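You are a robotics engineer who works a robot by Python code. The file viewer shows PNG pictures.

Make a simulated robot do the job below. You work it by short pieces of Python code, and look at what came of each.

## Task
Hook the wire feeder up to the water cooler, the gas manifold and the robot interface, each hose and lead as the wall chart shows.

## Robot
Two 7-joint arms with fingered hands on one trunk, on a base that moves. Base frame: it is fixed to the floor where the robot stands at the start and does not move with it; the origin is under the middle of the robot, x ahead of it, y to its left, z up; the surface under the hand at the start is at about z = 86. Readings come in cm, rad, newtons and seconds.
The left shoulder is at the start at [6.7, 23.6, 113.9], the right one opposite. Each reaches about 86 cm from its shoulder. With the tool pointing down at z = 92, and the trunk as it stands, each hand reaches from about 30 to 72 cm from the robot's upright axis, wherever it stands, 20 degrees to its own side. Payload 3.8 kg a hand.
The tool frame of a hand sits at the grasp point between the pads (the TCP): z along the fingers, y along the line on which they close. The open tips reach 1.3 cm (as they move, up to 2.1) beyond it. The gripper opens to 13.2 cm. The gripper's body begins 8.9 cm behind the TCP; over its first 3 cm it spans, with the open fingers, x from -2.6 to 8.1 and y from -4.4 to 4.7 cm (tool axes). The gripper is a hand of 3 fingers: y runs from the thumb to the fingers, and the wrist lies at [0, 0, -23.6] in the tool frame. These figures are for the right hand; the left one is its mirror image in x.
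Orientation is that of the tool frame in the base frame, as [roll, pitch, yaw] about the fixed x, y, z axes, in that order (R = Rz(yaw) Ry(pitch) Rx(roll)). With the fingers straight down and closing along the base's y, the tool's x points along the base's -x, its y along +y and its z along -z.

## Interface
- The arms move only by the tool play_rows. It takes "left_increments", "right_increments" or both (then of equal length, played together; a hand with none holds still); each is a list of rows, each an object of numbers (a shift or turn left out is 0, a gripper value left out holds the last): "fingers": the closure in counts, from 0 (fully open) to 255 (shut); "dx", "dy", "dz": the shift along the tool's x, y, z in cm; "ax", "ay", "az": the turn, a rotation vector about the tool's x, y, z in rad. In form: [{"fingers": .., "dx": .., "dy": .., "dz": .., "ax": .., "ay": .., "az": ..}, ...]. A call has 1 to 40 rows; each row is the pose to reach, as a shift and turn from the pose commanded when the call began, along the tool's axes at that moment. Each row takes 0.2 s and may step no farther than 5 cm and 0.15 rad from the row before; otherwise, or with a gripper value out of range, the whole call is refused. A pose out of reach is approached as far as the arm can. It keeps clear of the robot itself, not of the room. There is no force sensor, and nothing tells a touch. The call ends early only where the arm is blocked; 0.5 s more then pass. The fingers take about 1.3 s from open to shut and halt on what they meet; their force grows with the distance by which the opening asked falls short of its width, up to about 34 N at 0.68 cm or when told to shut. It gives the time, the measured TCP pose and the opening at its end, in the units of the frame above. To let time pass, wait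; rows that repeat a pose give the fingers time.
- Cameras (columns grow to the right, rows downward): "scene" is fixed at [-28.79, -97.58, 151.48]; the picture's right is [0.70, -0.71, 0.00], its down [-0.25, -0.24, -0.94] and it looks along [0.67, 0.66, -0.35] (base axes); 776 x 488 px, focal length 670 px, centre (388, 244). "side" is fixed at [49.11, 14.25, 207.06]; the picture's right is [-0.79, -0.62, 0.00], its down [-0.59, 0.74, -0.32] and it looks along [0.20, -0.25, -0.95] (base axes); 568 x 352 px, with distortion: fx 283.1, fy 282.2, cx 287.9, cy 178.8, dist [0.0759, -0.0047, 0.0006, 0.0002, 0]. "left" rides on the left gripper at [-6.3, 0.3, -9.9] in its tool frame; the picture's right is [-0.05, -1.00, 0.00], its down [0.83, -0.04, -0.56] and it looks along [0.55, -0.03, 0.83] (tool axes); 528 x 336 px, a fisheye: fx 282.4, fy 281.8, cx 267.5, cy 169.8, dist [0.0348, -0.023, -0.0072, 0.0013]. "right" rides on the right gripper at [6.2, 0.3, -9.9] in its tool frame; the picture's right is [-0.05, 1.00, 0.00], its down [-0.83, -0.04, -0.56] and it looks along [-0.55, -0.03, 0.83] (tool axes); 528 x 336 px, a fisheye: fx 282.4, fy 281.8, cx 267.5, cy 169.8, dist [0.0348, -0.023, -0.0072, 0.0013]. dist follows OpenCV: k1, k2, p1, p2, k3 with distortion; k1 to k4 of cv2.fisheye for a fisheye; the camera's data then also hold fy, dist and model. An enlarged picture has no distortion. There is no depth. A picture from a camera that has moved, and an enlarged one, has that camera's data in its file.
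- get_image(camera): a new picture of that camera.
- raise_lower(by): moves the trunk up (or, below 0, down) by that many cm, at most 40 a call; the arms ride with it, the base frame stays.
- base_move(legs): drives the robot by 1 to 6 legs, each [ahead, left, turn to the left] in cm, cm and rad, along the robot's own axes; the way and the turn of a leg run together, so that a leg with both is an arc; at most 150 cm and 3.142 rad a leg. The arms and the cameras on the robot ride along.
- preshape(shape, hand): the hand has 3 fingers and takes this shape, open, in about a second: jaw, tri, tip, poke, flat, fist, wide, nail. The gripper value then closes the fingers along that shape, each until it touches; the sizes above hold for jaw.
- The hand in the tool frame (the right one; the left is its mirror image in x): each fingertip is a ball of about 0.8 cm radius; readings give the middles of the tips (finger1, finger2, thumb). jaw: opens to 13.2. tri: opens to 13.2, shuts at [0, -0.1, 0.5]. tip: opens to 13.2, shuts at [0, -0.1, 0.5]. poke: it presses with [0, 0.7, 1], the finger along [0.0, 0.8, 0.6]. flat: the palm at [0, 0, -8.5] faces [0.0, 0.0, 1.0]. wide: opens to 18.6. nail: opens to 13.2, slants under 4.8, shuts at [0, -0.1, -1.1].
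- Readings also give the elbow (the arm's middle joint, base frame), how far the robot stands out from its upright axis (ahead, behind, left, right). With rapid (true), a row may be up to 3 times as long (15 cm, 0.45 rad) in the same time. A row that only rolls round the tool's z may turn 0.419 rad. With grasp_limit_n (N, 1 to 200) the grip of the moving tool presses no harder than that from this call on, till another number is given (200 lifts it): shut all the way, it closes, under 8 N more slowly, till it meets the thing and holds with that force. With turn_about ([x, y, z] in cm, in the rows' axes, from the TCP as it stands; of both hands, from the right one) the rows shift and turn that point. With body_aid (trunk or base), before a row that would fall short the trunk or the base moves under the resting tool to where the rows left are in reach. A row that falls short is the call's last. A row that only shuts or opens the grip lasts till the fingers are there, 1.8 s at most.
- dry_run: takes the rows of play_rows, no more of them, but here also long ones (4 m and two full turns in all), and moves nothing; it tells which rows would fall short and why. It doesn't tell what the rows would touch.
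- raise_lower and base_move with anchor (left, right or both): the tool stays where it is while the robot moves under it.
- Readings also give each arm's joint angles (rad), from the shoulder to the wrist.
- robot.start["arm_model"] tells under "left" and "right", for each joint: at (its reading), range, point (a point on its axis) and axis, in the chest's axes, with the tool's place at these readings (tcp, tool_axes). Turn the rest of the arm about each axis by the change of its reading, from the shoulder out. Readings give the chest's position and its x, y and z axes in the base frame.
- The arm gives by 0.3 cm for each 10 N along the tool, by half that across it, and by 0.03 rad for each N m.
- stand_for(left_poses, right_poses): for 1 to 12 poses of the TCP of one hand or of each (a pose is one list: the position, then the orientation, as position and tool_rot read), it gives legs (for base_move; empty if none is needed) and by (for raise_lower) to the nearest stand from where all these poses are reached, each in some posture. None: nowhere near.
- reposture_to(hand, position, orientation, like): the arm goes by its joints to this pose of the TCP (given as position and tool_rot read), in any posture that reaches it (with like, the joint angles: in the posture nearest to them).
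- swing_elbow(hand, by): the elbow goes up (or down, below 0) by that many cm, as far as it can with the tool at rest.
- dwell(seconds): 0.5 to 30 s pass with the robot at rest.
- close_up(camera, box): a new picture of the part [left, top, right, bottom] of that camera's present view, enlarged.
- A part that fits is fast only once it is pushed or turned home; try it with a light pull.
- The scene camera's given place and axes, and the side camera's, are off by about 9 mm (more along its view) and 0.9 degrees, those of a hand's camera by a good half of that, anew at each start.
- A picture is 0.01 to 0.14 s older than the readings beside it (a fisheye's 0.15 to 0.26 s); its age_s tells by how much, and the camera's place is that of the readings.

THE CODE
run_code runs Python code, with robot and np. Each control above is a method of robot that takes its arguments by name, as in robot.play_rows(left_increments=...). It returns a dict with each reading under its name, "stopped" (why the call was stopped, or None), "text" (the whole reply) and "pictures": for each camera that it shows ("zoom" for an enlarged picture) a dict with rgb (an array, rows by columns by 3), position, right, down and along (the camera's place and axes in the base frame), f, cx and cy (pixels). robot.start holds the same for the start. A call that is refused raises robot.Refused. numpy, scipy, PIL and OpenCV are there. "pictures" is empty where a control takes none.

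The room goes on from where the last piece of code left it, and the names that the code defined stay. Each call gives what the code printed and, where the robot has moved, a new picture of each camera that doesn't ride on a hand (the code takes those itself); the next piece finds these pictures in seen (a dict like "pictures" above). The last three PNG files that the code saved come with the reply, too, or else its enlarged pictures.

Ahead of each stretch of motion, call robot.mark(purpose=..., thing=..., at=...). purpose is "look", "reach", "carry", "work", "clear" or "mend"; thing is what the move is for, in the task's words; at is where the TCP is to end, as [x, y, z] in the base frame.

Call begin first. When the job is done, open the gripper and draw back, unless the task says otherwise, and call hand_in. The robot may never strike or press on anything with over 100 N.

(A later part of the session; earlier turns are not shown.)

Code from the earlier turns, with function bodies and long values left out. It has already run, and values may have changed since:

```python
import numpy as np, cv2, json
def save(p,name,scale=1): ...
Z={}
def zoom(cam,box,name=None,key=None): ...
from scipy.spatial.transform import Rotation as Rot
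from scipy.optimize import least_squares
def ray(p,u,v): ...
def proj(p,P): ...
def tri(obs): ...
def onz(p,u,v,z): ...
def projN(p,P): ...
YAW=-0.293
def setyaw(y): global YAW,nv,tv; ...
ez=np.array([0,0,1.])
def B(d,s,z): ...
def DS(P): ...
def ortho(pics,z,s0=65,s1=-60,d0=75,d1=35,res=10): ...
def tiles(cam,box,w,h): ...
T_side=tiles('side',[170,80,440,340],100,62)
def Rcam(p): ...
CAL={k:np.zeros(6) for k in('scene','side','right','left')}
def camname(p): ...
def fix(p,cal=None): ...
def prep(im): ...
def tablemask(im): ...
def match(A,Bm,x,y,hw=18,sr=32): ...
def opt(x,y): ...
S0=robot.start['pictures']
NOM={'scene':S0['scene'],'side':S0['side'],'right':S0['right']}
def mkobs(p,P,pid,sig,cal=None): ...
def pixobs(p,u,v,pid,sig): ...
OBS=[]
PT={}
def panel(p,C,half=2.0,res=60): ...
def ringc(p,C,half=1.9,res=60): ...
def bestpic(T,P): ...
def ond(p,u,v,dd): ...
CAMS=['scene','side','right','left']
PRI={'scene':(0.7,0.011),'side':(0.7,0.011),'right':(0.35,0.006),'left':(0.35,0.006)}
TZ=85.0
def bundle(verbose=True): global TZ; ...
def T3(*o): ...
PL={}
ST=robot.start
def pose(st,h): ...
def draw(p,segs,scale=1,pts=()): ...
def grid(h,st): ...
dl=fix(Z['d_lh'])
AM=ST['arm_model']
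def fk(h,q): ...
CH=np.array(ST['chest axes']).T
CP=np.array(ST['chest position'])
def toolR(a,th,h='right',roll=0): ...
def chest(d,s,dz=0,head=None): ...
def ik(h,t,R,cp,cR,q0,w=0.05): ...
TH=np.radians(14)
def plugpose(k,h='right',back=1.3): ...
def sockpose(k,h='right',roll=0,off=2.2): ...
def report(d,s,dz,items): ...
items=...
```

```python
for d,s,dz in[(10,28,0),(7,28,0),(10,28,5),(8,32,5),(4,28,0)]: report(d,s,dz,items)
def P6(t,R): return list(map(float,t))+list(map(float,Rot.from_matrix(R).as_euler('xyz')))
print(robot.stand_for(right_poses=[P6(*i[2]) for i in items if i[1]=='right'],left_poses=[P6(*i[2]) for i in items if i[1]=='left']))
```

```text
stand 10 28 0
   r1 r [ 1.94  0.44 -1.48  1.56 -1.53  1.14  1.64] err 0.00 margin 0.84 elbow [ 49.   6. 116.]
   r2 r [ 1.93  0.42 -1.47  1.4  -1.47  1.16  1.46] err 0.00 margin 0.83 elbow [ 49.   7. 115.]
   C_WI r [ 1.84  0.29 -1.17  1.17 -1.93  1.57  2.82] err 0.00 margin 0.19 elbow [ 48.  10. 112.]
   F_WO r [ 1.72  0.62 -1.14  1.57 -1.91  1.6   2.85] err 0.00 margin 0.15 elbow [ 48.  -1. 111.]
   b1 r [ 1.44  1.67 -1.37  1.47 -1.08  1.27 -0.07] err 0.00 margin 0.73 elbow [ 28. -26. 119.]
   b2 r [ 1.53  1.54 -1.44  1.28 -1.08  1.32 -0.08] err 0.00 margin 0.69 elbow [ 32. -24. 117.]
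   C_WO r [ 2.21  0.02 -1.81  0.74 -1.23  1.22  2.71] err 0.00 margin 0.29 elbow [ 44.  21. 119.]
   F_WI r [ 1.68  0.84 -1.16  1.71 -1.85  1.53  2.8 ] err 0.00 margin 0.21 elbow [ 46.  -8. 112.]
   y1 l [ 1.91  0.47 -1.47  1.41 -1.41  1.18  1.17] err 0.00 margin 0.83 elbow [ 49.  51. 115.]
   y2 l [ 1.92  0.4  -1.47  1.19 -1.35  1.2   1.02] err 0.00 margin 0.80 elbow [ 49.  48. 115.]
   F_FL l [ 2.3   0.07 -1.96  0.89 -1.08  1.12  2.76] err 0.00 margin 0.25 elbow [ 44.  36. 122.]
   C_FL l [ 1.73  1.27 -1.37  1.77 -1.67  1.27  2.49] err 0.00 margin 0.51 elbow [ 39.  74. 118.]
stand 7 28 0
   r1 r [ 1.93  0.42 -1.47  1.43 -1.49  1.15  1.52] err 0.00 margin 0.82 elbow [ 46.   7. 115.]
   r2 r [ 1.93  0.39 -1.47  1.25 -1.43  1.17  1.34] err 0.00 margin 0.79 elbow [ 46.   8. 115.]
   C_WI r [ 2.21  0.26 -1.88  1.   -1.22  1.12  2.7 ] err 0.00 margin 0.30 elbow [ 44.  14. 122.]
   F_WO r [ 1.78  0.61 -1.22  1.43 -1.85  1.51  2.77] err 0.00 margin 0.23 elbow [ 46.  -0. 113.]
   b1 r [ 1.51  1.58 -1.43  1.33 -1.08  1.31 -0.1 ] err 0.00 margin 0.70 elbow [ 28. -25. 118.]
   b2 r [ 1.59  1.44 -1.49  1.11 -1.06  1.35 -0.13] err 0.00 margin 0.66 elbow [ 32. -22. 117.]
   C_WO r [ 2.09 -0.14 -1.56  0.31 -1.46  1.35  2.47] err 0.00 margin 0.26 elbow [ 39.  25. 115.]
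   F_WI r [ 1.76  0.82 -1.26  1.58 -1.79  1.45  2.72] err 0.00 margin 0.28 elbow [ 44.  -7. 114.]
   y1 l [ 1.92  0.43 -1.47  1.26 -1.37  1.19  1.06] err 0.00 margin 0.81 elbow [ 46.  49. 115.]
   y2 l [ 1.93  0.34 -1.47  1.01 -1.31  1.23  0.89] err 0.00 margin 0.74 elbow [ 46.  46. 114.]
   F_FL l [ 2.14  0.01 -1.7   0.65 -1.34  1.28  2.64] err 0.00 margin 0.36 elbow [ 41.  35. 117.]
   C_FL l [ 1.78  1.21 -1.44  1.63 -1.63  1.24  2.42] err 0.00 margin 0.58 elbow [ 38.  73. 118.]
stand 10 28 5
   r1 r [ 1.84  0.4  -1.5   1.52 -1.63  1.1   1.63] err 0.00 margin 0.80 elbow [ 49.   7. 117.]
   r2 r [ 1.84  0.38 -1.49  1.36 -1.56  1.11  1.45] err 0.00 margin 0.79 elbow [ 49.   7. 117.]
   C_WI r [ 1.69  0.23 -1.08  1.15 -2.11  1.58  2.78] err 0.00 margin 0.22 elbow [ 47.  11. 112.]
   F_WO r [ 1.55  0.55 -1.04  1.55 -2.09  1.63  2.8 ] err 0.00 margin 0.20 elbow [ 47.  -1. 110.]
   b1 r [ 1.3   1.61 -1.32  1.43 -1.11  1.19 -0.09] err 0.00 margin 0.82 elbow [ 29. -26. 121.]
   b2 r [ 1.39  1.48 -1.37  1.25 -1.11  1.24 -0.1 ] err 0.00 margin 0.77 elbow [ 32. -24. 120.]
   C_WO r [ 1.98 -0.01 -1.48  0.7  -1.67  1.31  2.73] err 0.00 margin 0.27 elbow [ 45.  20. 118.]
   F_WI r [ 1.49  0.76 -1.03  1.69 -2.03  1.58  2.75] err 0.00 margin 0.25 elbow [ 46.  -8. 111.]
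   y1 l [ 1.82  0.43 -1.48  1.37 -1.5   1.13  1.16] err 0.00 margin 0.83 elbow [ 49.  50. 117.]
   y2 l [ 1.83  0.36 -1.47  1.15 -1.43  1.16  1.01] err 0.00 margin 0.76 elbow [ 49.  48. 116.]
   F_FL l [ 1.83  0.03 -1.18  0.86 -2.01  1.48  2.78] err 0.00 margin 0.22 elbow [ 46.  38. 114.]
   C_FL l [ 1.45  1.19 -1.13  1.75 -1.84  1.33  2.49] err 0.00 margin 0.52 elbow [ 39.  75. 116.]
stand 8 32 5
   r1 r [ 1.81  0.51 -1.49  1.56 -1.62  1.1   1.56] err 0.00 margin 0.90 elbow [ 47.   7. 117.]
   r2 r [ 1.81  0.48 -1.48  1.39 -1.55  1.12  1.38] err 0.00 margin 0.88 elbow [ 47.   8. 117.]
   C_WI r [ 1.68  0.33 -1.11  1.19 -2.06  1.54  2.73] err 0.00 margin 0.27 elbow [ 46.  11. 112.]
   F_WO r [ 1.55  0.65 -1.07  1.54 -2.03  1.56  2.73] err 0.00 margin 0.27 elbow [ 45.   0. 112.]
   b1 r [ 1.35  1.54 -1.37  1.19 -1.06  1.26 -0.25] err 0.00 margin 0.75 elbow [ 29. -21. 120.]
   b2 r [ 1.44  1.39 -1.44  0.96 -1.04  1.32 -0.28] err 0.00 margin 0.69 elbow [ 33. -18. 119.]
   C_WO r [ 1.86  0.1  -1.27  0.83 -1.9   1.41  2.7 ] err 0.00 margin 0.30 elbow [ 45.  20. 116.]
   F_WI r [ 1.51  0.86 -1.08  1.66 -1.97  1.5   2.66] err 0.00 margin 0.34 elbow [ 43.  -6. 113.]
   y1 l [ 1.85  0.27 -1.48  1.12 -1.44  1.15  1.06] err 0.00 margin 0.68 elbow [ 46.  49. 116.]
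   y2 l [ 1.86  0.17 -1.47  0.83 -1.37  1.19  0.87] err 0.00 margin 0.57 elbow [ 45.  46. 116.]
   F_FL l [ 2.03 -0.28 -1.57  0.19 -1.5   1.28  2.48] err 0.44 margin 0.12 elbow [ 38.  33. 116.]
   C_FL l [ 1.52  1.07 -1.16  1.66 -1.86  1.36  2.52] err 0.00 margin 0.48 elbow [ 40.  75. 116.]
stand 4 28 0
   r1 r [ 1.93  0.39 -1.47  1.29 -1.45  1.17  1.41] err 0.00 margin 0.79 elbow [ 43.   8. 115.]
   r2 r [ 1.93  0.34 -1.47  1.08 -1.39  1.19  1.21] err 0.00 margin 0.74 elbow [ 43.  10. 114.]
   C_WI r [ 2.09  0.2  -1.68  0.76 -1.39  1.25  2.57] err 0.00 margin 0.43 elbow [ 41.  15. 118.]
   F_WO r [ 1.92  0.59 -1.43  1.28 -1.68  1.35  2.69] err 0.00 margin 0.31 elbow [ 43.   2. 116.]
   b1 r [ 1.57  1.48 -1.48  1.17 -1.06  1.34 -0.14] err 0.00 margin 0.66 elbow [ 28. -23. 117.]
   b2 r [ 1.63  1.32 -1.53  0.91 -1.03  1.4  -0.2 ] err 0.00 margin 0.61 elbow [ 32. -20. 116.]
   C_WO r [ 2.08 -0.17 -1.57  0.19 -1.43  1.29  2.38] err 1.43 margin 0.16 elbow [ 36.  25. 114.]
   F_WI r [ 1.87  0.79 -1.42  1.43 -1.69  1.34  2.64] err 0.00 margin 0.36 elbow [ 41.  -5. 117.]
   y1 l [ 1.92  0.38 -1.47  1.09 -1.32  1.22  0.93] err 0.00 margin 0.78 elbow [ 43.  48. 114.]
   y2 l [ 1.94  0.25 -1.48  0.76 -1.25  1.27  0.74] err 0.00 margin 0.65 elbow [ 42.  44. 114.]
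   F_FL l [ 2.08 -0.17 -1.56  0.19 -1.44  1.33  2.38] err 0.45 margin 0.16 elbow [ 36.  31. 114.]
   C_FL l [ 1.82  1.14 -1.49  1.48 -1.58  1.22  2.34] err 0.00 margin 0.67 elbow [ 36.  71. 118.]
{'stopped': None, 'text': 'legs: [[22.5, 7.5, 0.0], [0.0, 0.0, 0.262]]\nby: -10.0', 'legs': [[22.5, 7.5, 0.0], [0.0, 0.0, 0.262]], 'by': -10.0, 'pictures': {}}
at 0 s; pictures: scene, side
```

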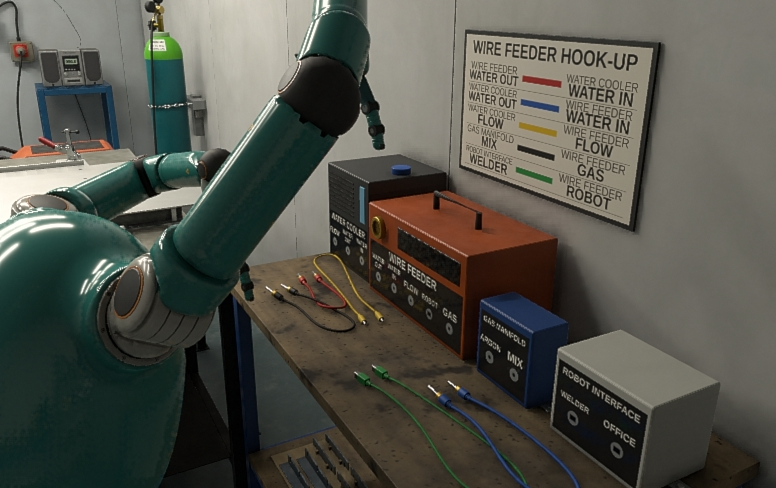

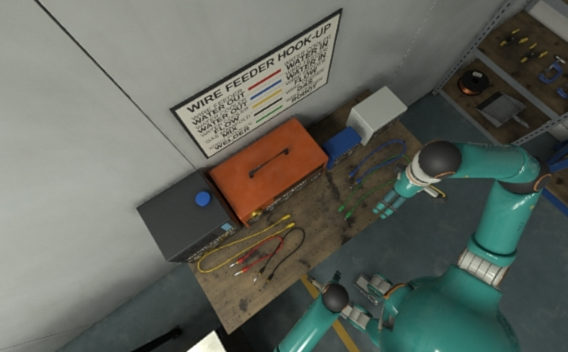

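```python
from scipy.spatial.transform import Slerp, RotationSpline
from scipy.interpolate import PchipInterpolator, CubicSpline
def upd(r):
    global ST
    if 'right_position' in r: ST=r
    return r
def show(r=None,h='right'):
    r=r or ST; t,R=pose(r,h)
    print('t=%.1f'%r['time'],h,'stopped:',r['stopped'],'DS',DS(t).round(2),'gap',r[h+'_finger_gap'],'q',np.round(r[h+'_joint angles'],2),'elbow',DS(r[h+'_elbow']).round(0),'tips',r[h+'_fingertips'])
def leg_to(d,s,head=None):
    head=YAW if head is None else head
    x,y,h0=ST['robot x, y, heading']; D=Rot.from_euler('z',-h0).as_matrix()@(B(d,s,0)-[x,y,0]); th=head-h0
    if abs(th)<1e-4: return [float(D[0]),float(D[1]),0.0]
    V=np.array([[np.sin(th)/th,-(1-np.cos(th))/th],[(1-np.cos(th))/th,np.sin(th)/th]]); a=np.linalg.solve(V,D[:2])
    return [float(a[0]),float(a[1]),float(th)]
lg=leg_to(9,28); print(lg)
robot.mark(purpose='reach',thing='red hose',at=[float(v) for v in plugpose('r2')[0]])
r=upd(robot.base_move(legs=[lg])); print(r['text'])
```

```text
[12.73405446622036, 26.51301457306829, -0.28066910267751005]
time: 2.8
left_position: [53.03, 26.23, 98.66]
left_tool_rot: [3.14, 0.001, 2.86]
left_finger_gap: 13.19
left_shape: jaw
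left_fingertips: [[-1.19, 7.29, 0.49], [1.24, 7.42, 0.51], [-0.03, -7.52, 0.46]]
left_joint angles: [1.691, 1.028, -0.909, 2.257, -1.363, 1.787, 0.056]
left_elbow: [60.07, 54.38, 115.19]
right_position: [48.43, -5.1, 132.36]
right_tool_rot: [3.141, 0.001, 2.861]
right_finger_gap: 13.2
right_shape: jaw
right_fingertips: [[1.19, 7.39, 0.52], [-1.23, 7.36, 0.55], [-0.02, -7.5, 0.34]]
right_joint angles: [2.953, 1.126, -1.873, 1.328, -0.721, 2.011, 2.391]
right_elbow: [24.99, -16.8, 141.4]
trunk travel left (down, up): [-42.8, 5.3]
robot x, y, heading: [16.19, 24.35, -0.281]
stands out: [44.7, 28.0, 48.0, 44.7]
chest position: [17.95, 23.79, 113.27]
chest axes: [[0.9059, -0.2612, -0.3334], [0.2769, 0.9609, -0.0004], [0.3204, -0.092, 0.9428]]
at 3 s; pictures: scene, side
```

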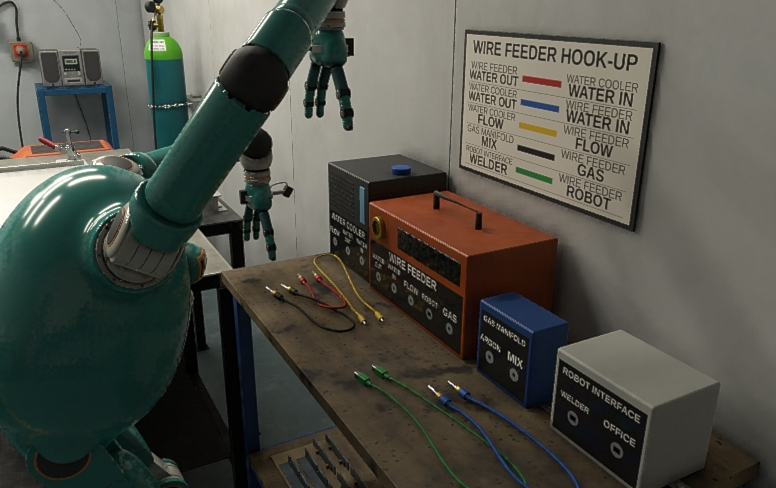

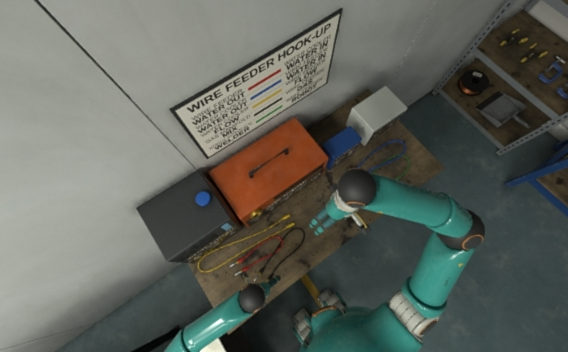

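```python
VIEWS={}
def hz(h,box):
    p=robot.close_up(camera=h,box=[int(round(b)) for b in box])['pictures']['zoom']; p['cam']=h; return p
def full(h):
    p=robot.get_image(camera=h)['pictures'][h]; p['cam']=h; return p
def vkey(o): return (o[0],)+tuple(np.round(o[1],2))
VP={}
def fixv(p):
    c=CAL[camname(p)]+VP.get((camname(p),)+tuple(np.round(np.array(p['position'],float),2)),np.zeros(6))
    return fix(p,{camname(p):c})
def bundle(verbose=True):
    global TZ
    import scipy.sparse as sp, scipy.sparse.linalg as spl
    cnt={}
    for o in OBS: cnt[o[4]]=cnt.get(o[4],0)+1
    ids=sorted(k for k in cnt if cnt[k]>1); ix={k:i for i,k in enumerate(ids)}
    ob=[o for o in OBS if o[4] in ix]; vk=sorted({vkey(o) for o in ob}); vx={k:i for i,k in enumerate(vk)}
    ci=np.array([CAMS.index(o[0]) for o in ob]); vi=np.array([vx[vkey(o)] for o in ob]); P0=np.array([o[1] for o in ob]); R0_=np.array([o[2] for o in ob]); D=np.array([o[3] for o in ob]); pi=np.array([ix[o[4]] for o in ob]); sg=np.array([o[5] for o in ob])
    E1=np.cross(D,[0,1,0.]); E1/=np.linalg.norm(E1,axis=1)[:,None]; E2=np.cross(D,E1)
    ist=np.where([k[0]=='t' for k in ids])[0]; n=len(ob); nvw=len(vk); o2=25+6*nvw
    pr=np.concatenate([[PRI[c][0]]*3+[PRI[c][1]]*3 for c in CAMS]+[[1e3]]+[([1e-4]*3+[1e-6]*3 if k[0] in('scene','side') else [0.04]*3+[0.001]*3) for k in vk])
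    mu=np.zeros(o2); mu[24]=85.6
    def robs(c,X):
        v=np.einsum('nji,nj->ni',R0_,X-P0)-c[:,:3]; v=Rot.from_rotvec(c[:,3:]).inv().apply(v); v/=np.linalg.norm(v,axis=1)[:,None]
        return np.concatenate([(v*E1).sum(1)/sg,(v*E2).sum(1)/sg])
    x=np.concatenate([np.concatenate([CAL[c] for c in CAMS]),[TZ]]+[VP.get(k,np.zeros(6)) for k in vk]+[PT[k] for k in ids])
    ar=np.arange(2*n); t2=lambda a:np.concatenate([a,a])
    for it in range(7):
        c=x[:24].reshape(4,6)[ci]+x[25:o2].reshape(-1,6)[vi]; XX=x[o2:].reshape(-1,3); X=XX[pi]; r=robs(c,X)
        e=np.hypot(r[:n],r[n:]); w=t2(1/np.sqrt(1+(e/2)**2)) if it>2 else np.ones(2*n)
        I,Jc,V=[],[],[]
        for a in range(6):
            cc=c.copy(); cc[:,a]+=1e-6; d=(robs(cc,X)-r)/1e-6*w
            I+=[ar,ar]; Jc+=[t2(6*ci+a),t2(25+6*vi+a)]; V+=[d,d]
        for a in range(3):
            X2=X.copy(); X2[:,a]+=1e-5; I.append(ar); Jc.append(t2(o2+3*pi+a)); V.append((robs(c,X2)-r)/1e-5*w)
        m=len(ist); rr=2*n+np.arange(m); I+=[rr,rr]; Jc+=[o2+3*ist+2,np.full(m,24)]; V+=[np.full(m,200.),np.full(m,-200.)]
        I.append(2*n+m+np.arange(o2)); Jc.append(np.arange(o2)); V.append(1/pr)
        J=sp.csr_matrix((np.concatenate(V),(np.concatenate(I),np.concatenate(Jc))),shape=(2*n+m+o2,len(x)))
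        rf=np.concatenate([r*w,(XX[ist,2]-x[24])*200,(x[:o2]-mu)/pr]); H=(J.T@J).tocsc(); lu=spl.splu(H); x=x-lu.solve(J.T@rf)
    sd=np.sqrt(np.diag(lu.solve(np.eye(len(x),25))[:25]))
    for i,cn in enumerate(CAMS):
        CAL[cn]=x[6*i:6*i+6].copy()
        if verbose: print(cn,CAL[cn].round(4).tolist(),'sd',sd[6*i:6*i+6].round(4).tolist())
    TZ=x[24]
    for k in vk: 
        VP[k]=x[25+6*vx[k]:31+6*vx[k]].copy()
        if verbose==2 and k[0] in('left','right'): print('  view',k[0],VP[k].round(4).tolist(),'n',(vi==vx[k]).sum(),'med',np.median(e[vi==vx[k]]).round(2))
    for k in ids: PT[k]=x[o2+3*ix[k]:o2+3+3*ix[k]].copy()
    a=PT['F_WO']-PT['F_GS']; setyaw(np.arctan2(-a[0],a[1]))
    if verbose: print('table',TZ.round(3),sd[24].round(3),'yaw',round(YAW,4),'F_WO',DS(PT['F_WO']).round(2),'C_WI',DS(PT['C_WI']).round(2))
SOCK=['C_FL','C_WO','C_WI','F_WO','F_WI','F_FL','F_RB','F_GS','G_AR','G_MX','R_WE','R_OF']
def add_view(h,sr=14,socks=True,skip=(),size=110):
    F=full(h); Ff=fixv(F); tid=[k for k in PT if k[0]=='t']
    uv=projN(Ff,np.array([PT[k] for k in tid])); ok=(uv[:,0]>8)&(uv[:,0]<520)&(uv[:,1]>8)&(uv[:,1]<328)
    T=[]
    for y in np.linspace(0,336-size,4):
        for x in np.linspace(0,528-size,6):
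            if (ok&(uv[:,0]>x)&(uv[:,0]<x+size)&(uv[:,1]>y)&(uv[:,1]<y+size)).any(): T.append(hz(h,[x,y,x+size,y+size]))
    Tf=[fixv(p) for p in T]
    kw=dict(d0=78,d1=32,s0=68,s1=-63)
    ref=ortho([fix(p) for p in T_side],TZ,**kw); im=ortho(Tf,TZ,**kw); Gr,Gi=prep(ref),prep(im); Mi=im.sum(2)>0; Mt=tablemask(im); n=0
    for k,o in zip(tid,ok):
        if not o: continue
        d,s,_=DS(PT[k]); xf,yf=(68-s)*10,(78-d)*10; x,y=int(round(xf)),int(round(yf))
        m=match(Gr,Gi,x,y,sr=sr)
        if m and m[2]>0.72:
            xi,yi=int(m[0]),int(m[1])
            if Mi[yi-18:yi+19,xi-18:xi+19].mean()<1: continue
            P=B(78-(m[1]+yf-y)/10,68-(m[0]+xf-x)/10,TZ); dist=np.linalg.norm(P-Ff['position'])
            dd=Rcam(Ff).T@(P-Ff['position']); OBS.append((h,np.array(F['position'],float),Rcam(F),dd/np.linalg.norm(dd),k,max(4e-4,0.025/dist))); n+=1
    got=[]
    if socks:
        for k in SOCK:
            if k in skip: continue
            c=sock_seen(h,k,F)
            if c is not None:
                dd=Rcam(Ff).T@(c-Ff['position']); dist=np.linalg.norm(dd); OBS.append((h,np.array(F['position'],float),Rcam(F),dd/dist,k,max(3e-4,0.012/dist))); got.append(k)
    print(h,'view: specks',n,'sockets',got); return F,im
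def sock_seen(h,k,F,ret=False):
    Ff=fixv(F); v=PT[k]-Ff['position']; dist=np.linalg.norm(v); u=projN(Ff,PT[k]); hw=max(30,2.6/dist*282)
    if v@Ff['along']<=0 or v@nv/dist<0.3 or not(hw*.6<u[0]<528-hw*.6 and hw*.6<u[1]<336-hw*.6): return None
    p=fixv(hz(h,[max(0,u[0]-hw),max(0,u[1]-hw),min(528,u[0]+hw),min(336,u[1]+hw)]))
    try: c,ax,im=ringc(p,PT[k])
    except Exception: return None
    if abs(ax[0]-2.37)>0.12 or abs(ax[1]-2.40)>0.12 or abs(ax[0]-ax[1])>0.1: return None
    return c
FR,imr=add_view('right'); FL,iml=add_view('left')
bundle(2)
save(np.vstack([imr,iml]),'a.png')
zoom('scene',[225,120,310,270],'b.png','s_lh2'); zoom('scene',[290,0,370,140],'c.png','s_rh2')
```

```text
right view: specks 183 sockets ['F_WO', 'F_WI', 'F_FL', 'F_RB', 'F_GS', 'G_AR', 'G_MX', 'R_WE', 'R_OF']
left view: specks 49 sockets []
scene [-0.0497, 0.1861, -0.1323, 0.0048, -0.008, -0.0095] sd [0.3487, 0.2398, 0.4199, 0.0004, 0.0024, 0.001]
side [-0.022, 0.3607, 0.0876, -0.0098, -0.0043, 0.0025] sd [0.2434, 0.2451, 0.3334, 0.0016, 0.0015, 0.0025]
right [0.0458, -0.0629, 0.0195, -0.0066, 0.003, -0.0073] sd [0.1858, 0.1966, 0.2174, 0.0011, 0.0016, 0.0022]
left [-0.1905, -0.2485, -0.3244, -0.0077, 0.0034, 0.003] sd [0.2216, 0.2101, 0.2398, 0.0025, 0.0019, 0.0024]
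  view left [-0.0025, -0.0032, -0.0042, -0.0002, 0.0001, 0.0001] n 49 med 0.52
  view right [0.0125, -0.0285, 0.0212, 0.0006, 0.0002, 0.0002] n 221 med 0.32
  view right [-0.0119, 0.0277, -0.021, -0.0007, -0.0002, -0.0004] n 192 med 0.33
table 85.395 0.274 yaw -0.28 F_WO [67.08 26.53 90.37] C_WI [68.2  37.61 90.39]
at 3 s; pictures: a.png, b.png, c.png
```

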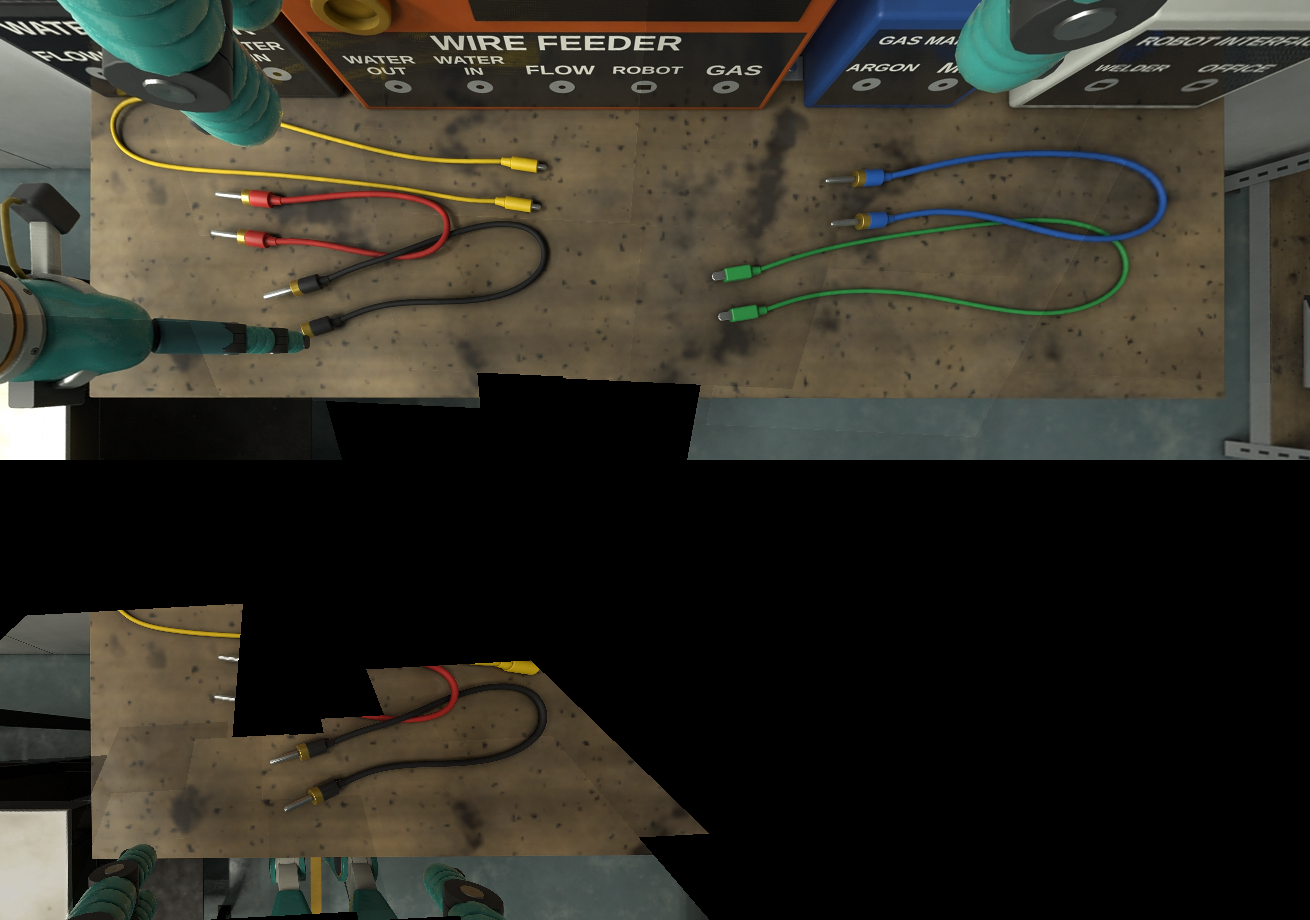

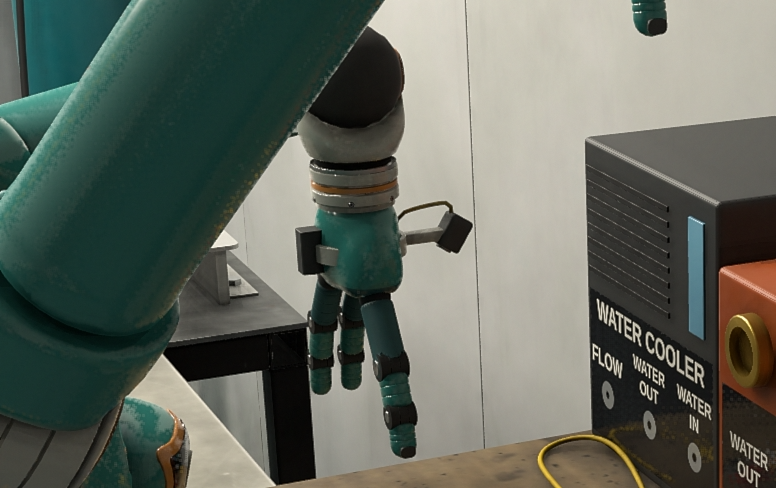

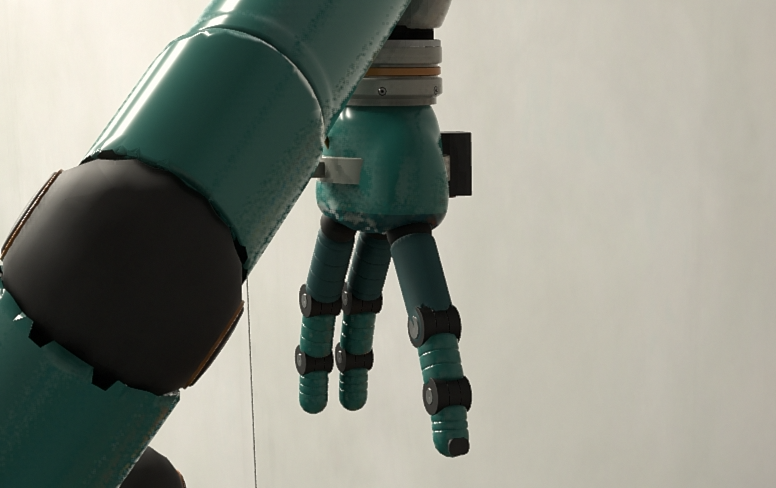

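```python
def tips(h,st=None):
    st=st or ST; t,R=pose(st,h); return [t+R@np.array(v) for v in st[h+'_fingertips']]
def circ(p,C,r):
    v=C-p['position']; v/=np.linalg.norm(v); a=np.cross(v,ez); a/=np.linalg.norm(a); b=np.cross(v,a)
    return [C+r*(np.cos(u)*a+np.sin(u)*b) for u in np.linspace(0,2*np.pi,40)]
def zoom_at(cam,P,hw,key=None):
    "enlarged picture of half width hw cm round the point P"
    F=NOM[cam] if cam in('scene','side') else full(cam); Ff=fixv(F); u=projN(Ff,P); k=hw/np.linalg.norm(P-Ff['position'])*F['f']
    H,W=F['rgb'].shape[:2]; asp=H/W if cam in('scene','side') else 1
    box=[max(0,u[0]-k),max(0,u[1]-k*asp),min(W,u[0]+k),min(H,u[1]+k*asp)]
    p=hz(cam,box)
    if key: Z[key]=p
    return p
ims=[]
for h in('right','left'):
    p=zoom_at('scene',np.mean(tips(h),0),9,'tip_'+h); pf=fixv(p)
    ims.append(draw(pf,[(circ(pf,C,0.8),(255,0,0)) for C in tips(h)])); print(h,[projN(pf,C).round(1) for C in tips(h)],p['f'])
save(ims[0],'a.png',1.5); save(ims[1],'b.png',1.5)
print(DS(onz(fix(Z['d_left']),190,280,0)))
```

```text
right [array([257.1, 215.7]), array([353.3, 210. ]), array([578.5, 301.5])] 5360.3
left [array([369.9, 173.3]), array([268.6, 188.2]), array([533.1, 378.1])] 6812.0
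[ 56.06714459 106.0379543    0.        ]
at 3 s; pictures: a.png, b.png
```

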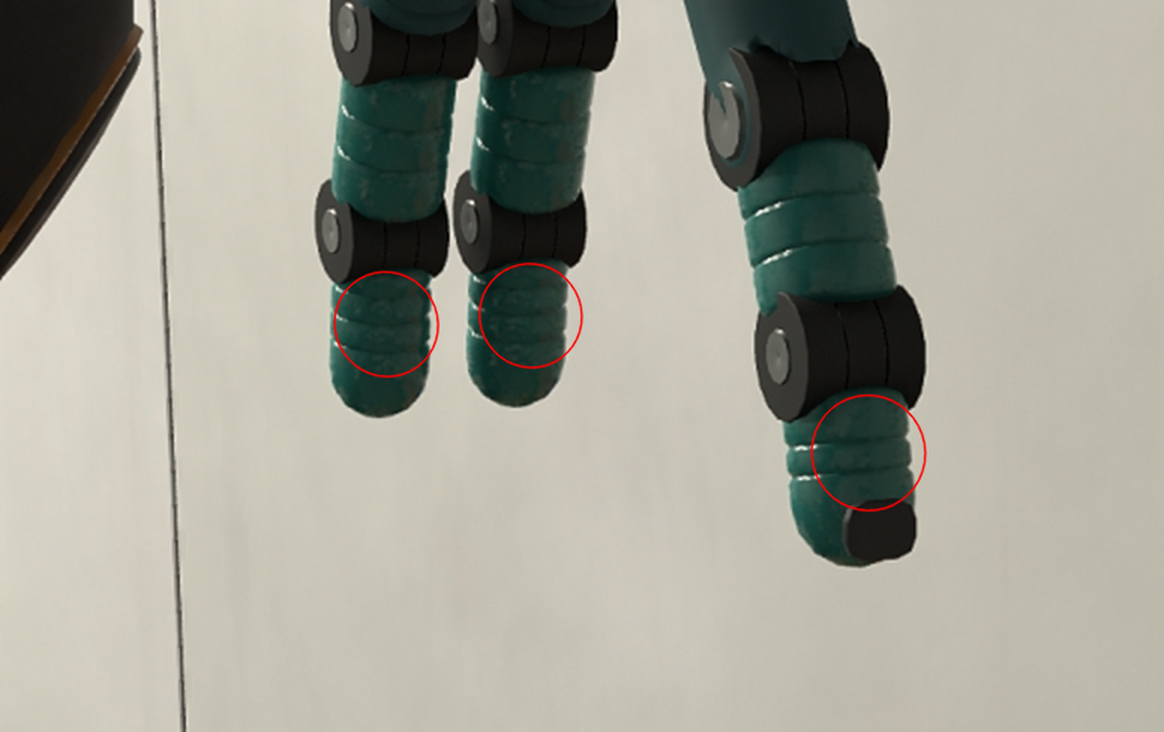

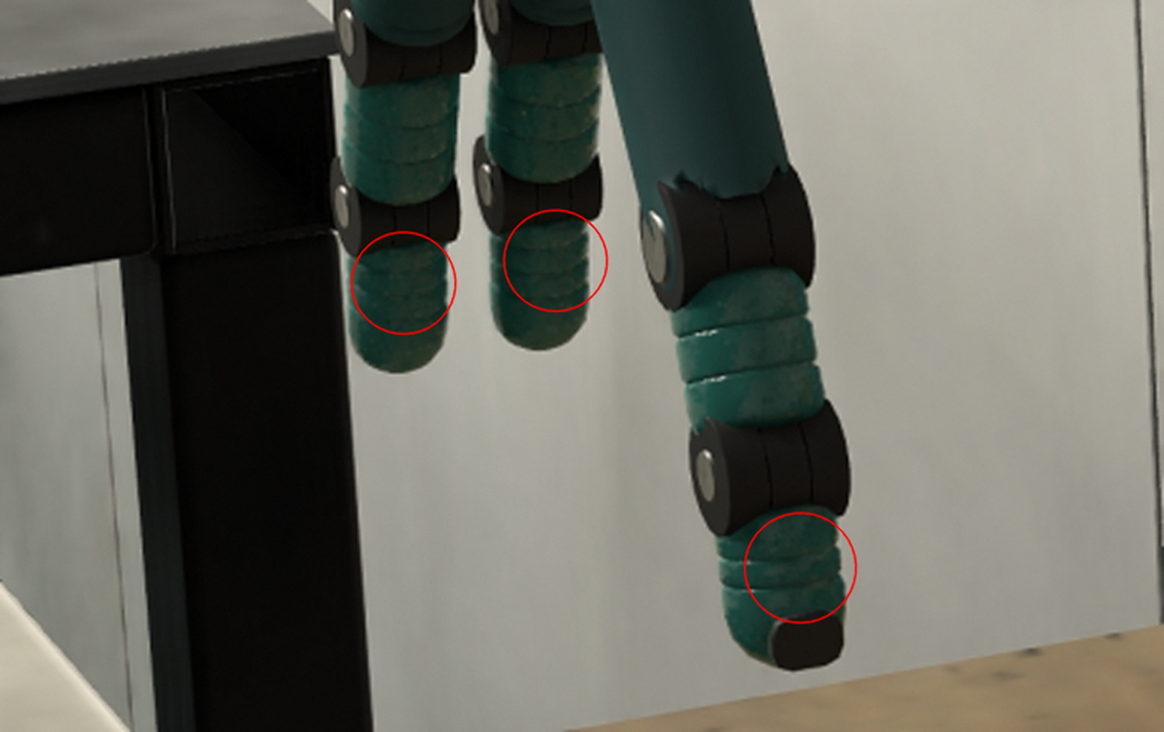

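```python
ims=[]
for h in('right','left'):
    F=full(h); pf=fixv(F)
    ims.append(draw(pf,[(circ(pf,C,0.78),(255,0,0)) for C in tips(h)],2))
save(np.vstack(ims),'a.png')
p=zoom_at('right',np.mean(tips('left'),0),9,'r_ltip'); pf=fixv(p); save(draw(pf,[(circ(pf,C,0.78),(255,0,0)) for C in tips('left')],2),'b.png')
p=zoom_at('side',np.mean(tips('right'),0),12,'d_rtip'); pf=fixv(p); save(draw(pf,[(circ(pf,C,0.78),(255,0,0)) for C in tips('right')],2),'c.png')
```

```text
at 3 s; pictures: a.png, b.png, c.png
```

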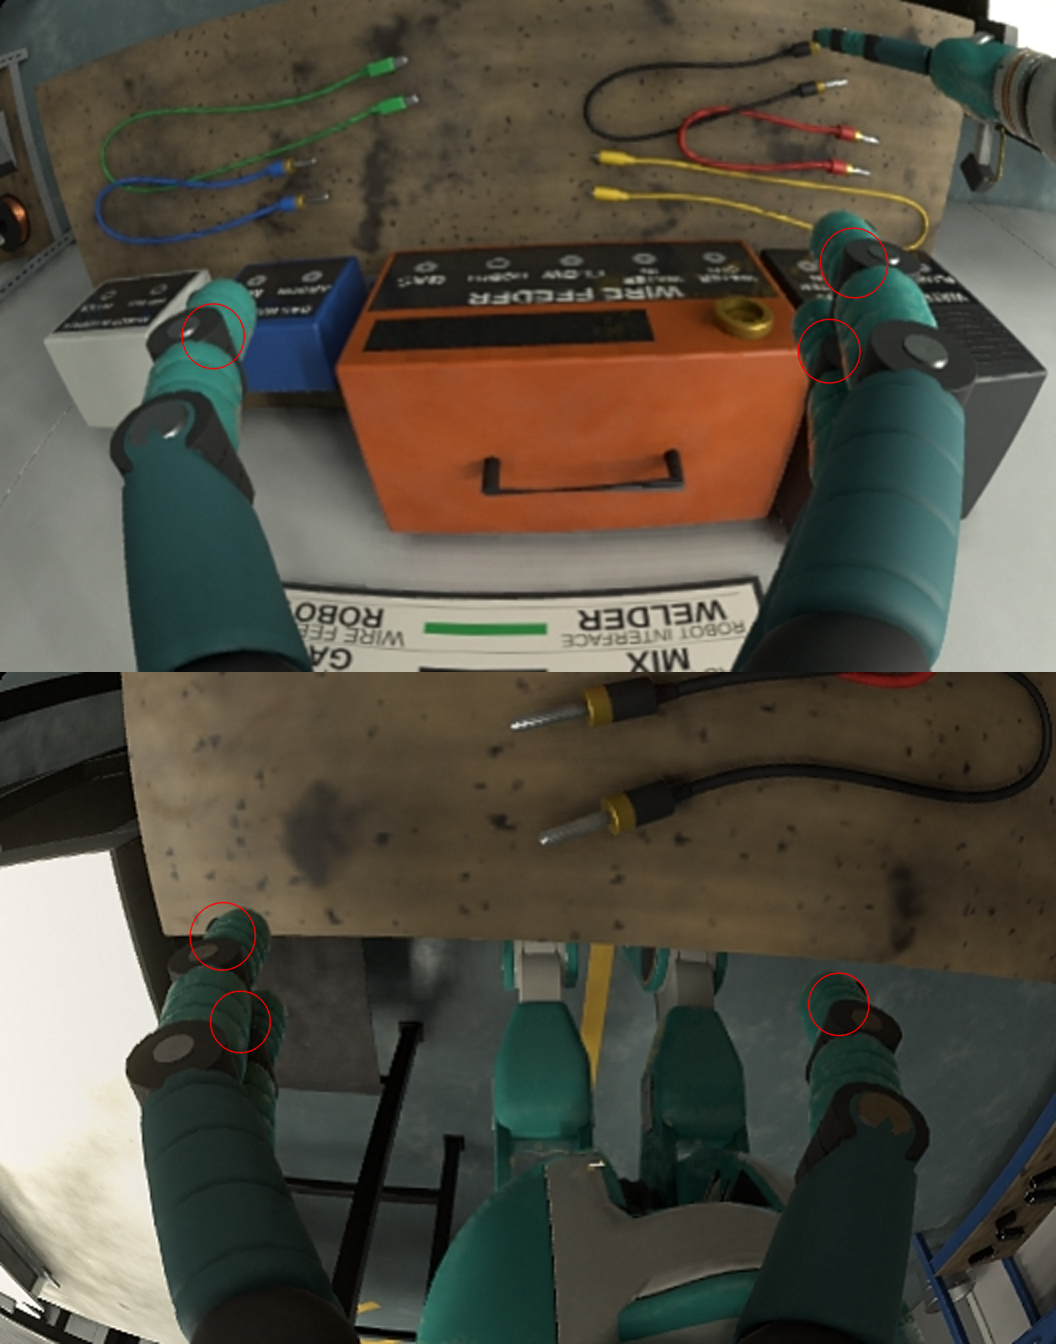

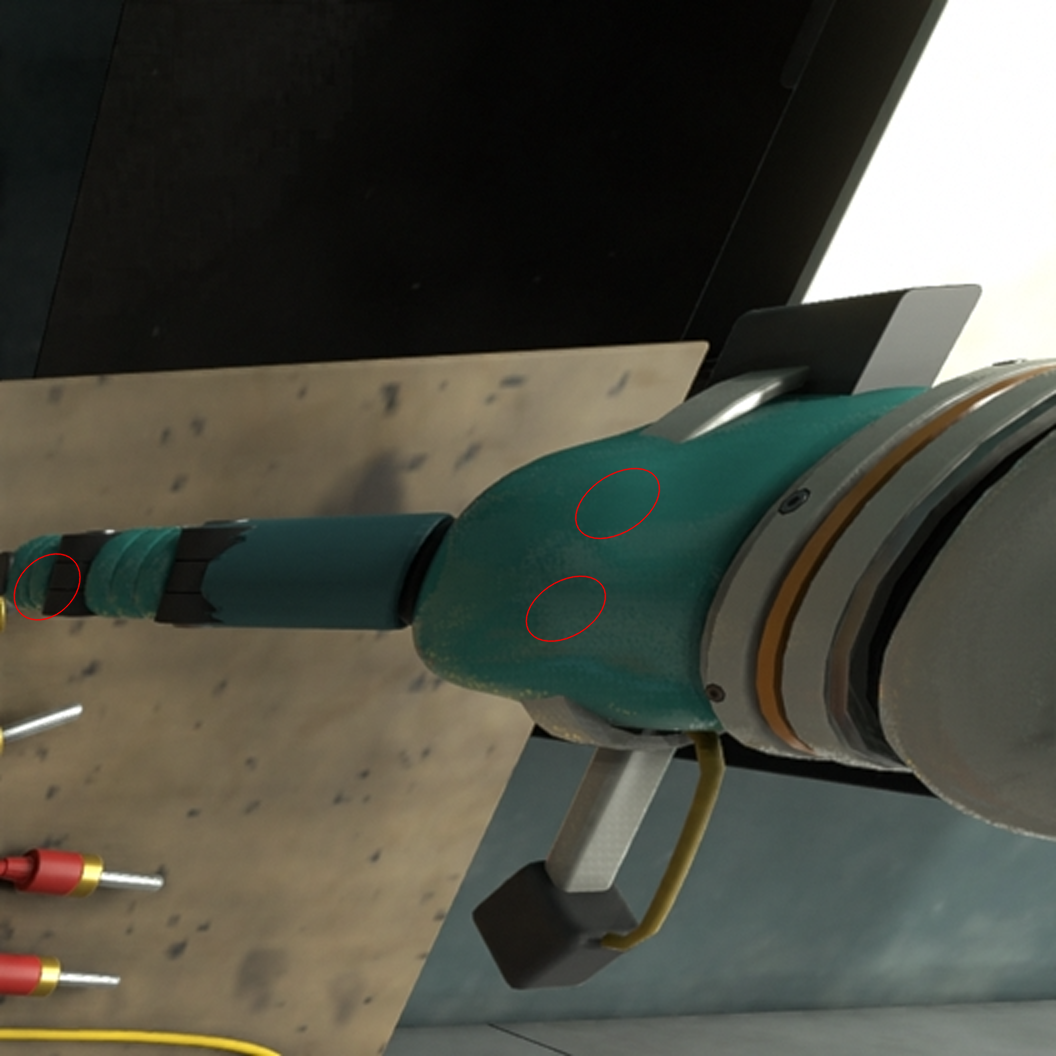

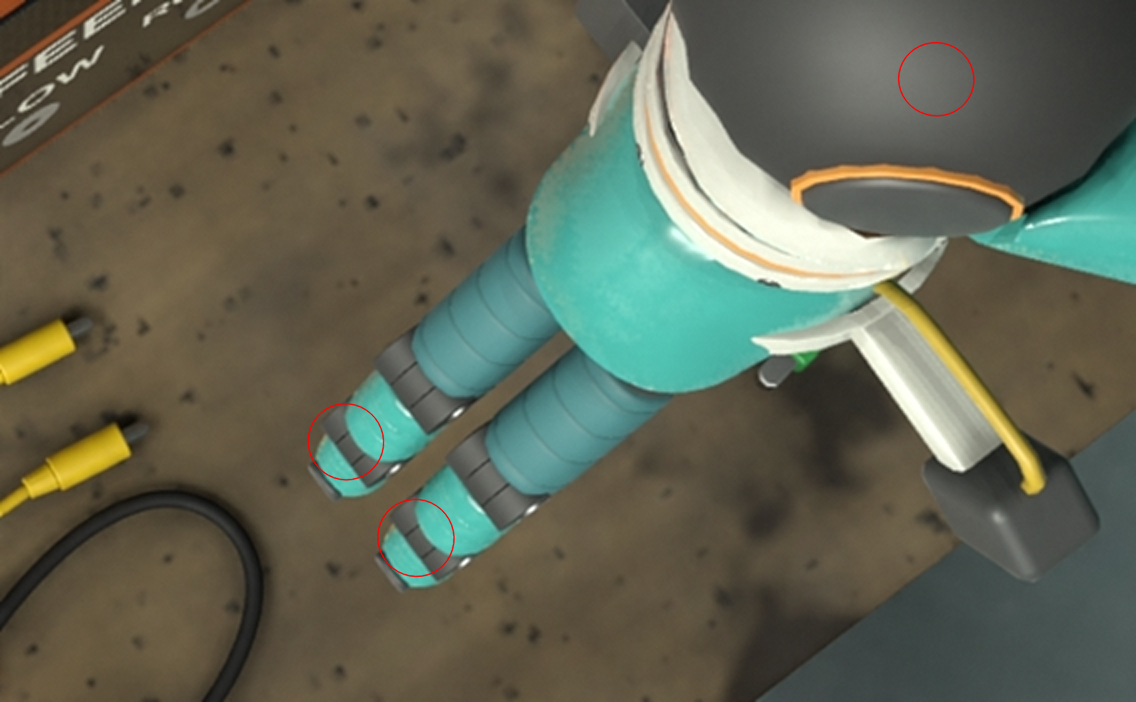

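```python
t,R=pose(ST,'left'); W=t+R@[0,0,-23.6]
p=zoom_at('scene',t+R@[0,0,-17],19,'s_lw'); pf=fixv(p)
segs=[(circ(pf,W,r),(255,0,0)) for r in(0.2,3.7)]+[([t+R@[-3,0,z],t+R@[3,0,z]],(255,255,0)) for z in(-8.9,-13.8)]
save(draw(pf,segs,1.5),'a.png')
E=np.array(ST['right_elbow']); p=zoom_at('scene',E,10,'s_re'); pf=fixv(p); save(draw(pf,[(circ(pf,E,r),(255,0,0)) for r in(0.2,4.5)],1.5),'b.png')
t,R=pose(ST,'right'); W=t+R@[0,0,-23.6]; p=zoom_at('side',W,9,'d_rw'); pf=fixv(p); save(draw(pf,[(circ(pf,W,r),(255,0,0)) for r in(0.2,3.7)],2),'c.png')
```

```text
at 3 s; pictures: a.png, b.png, c.png
```

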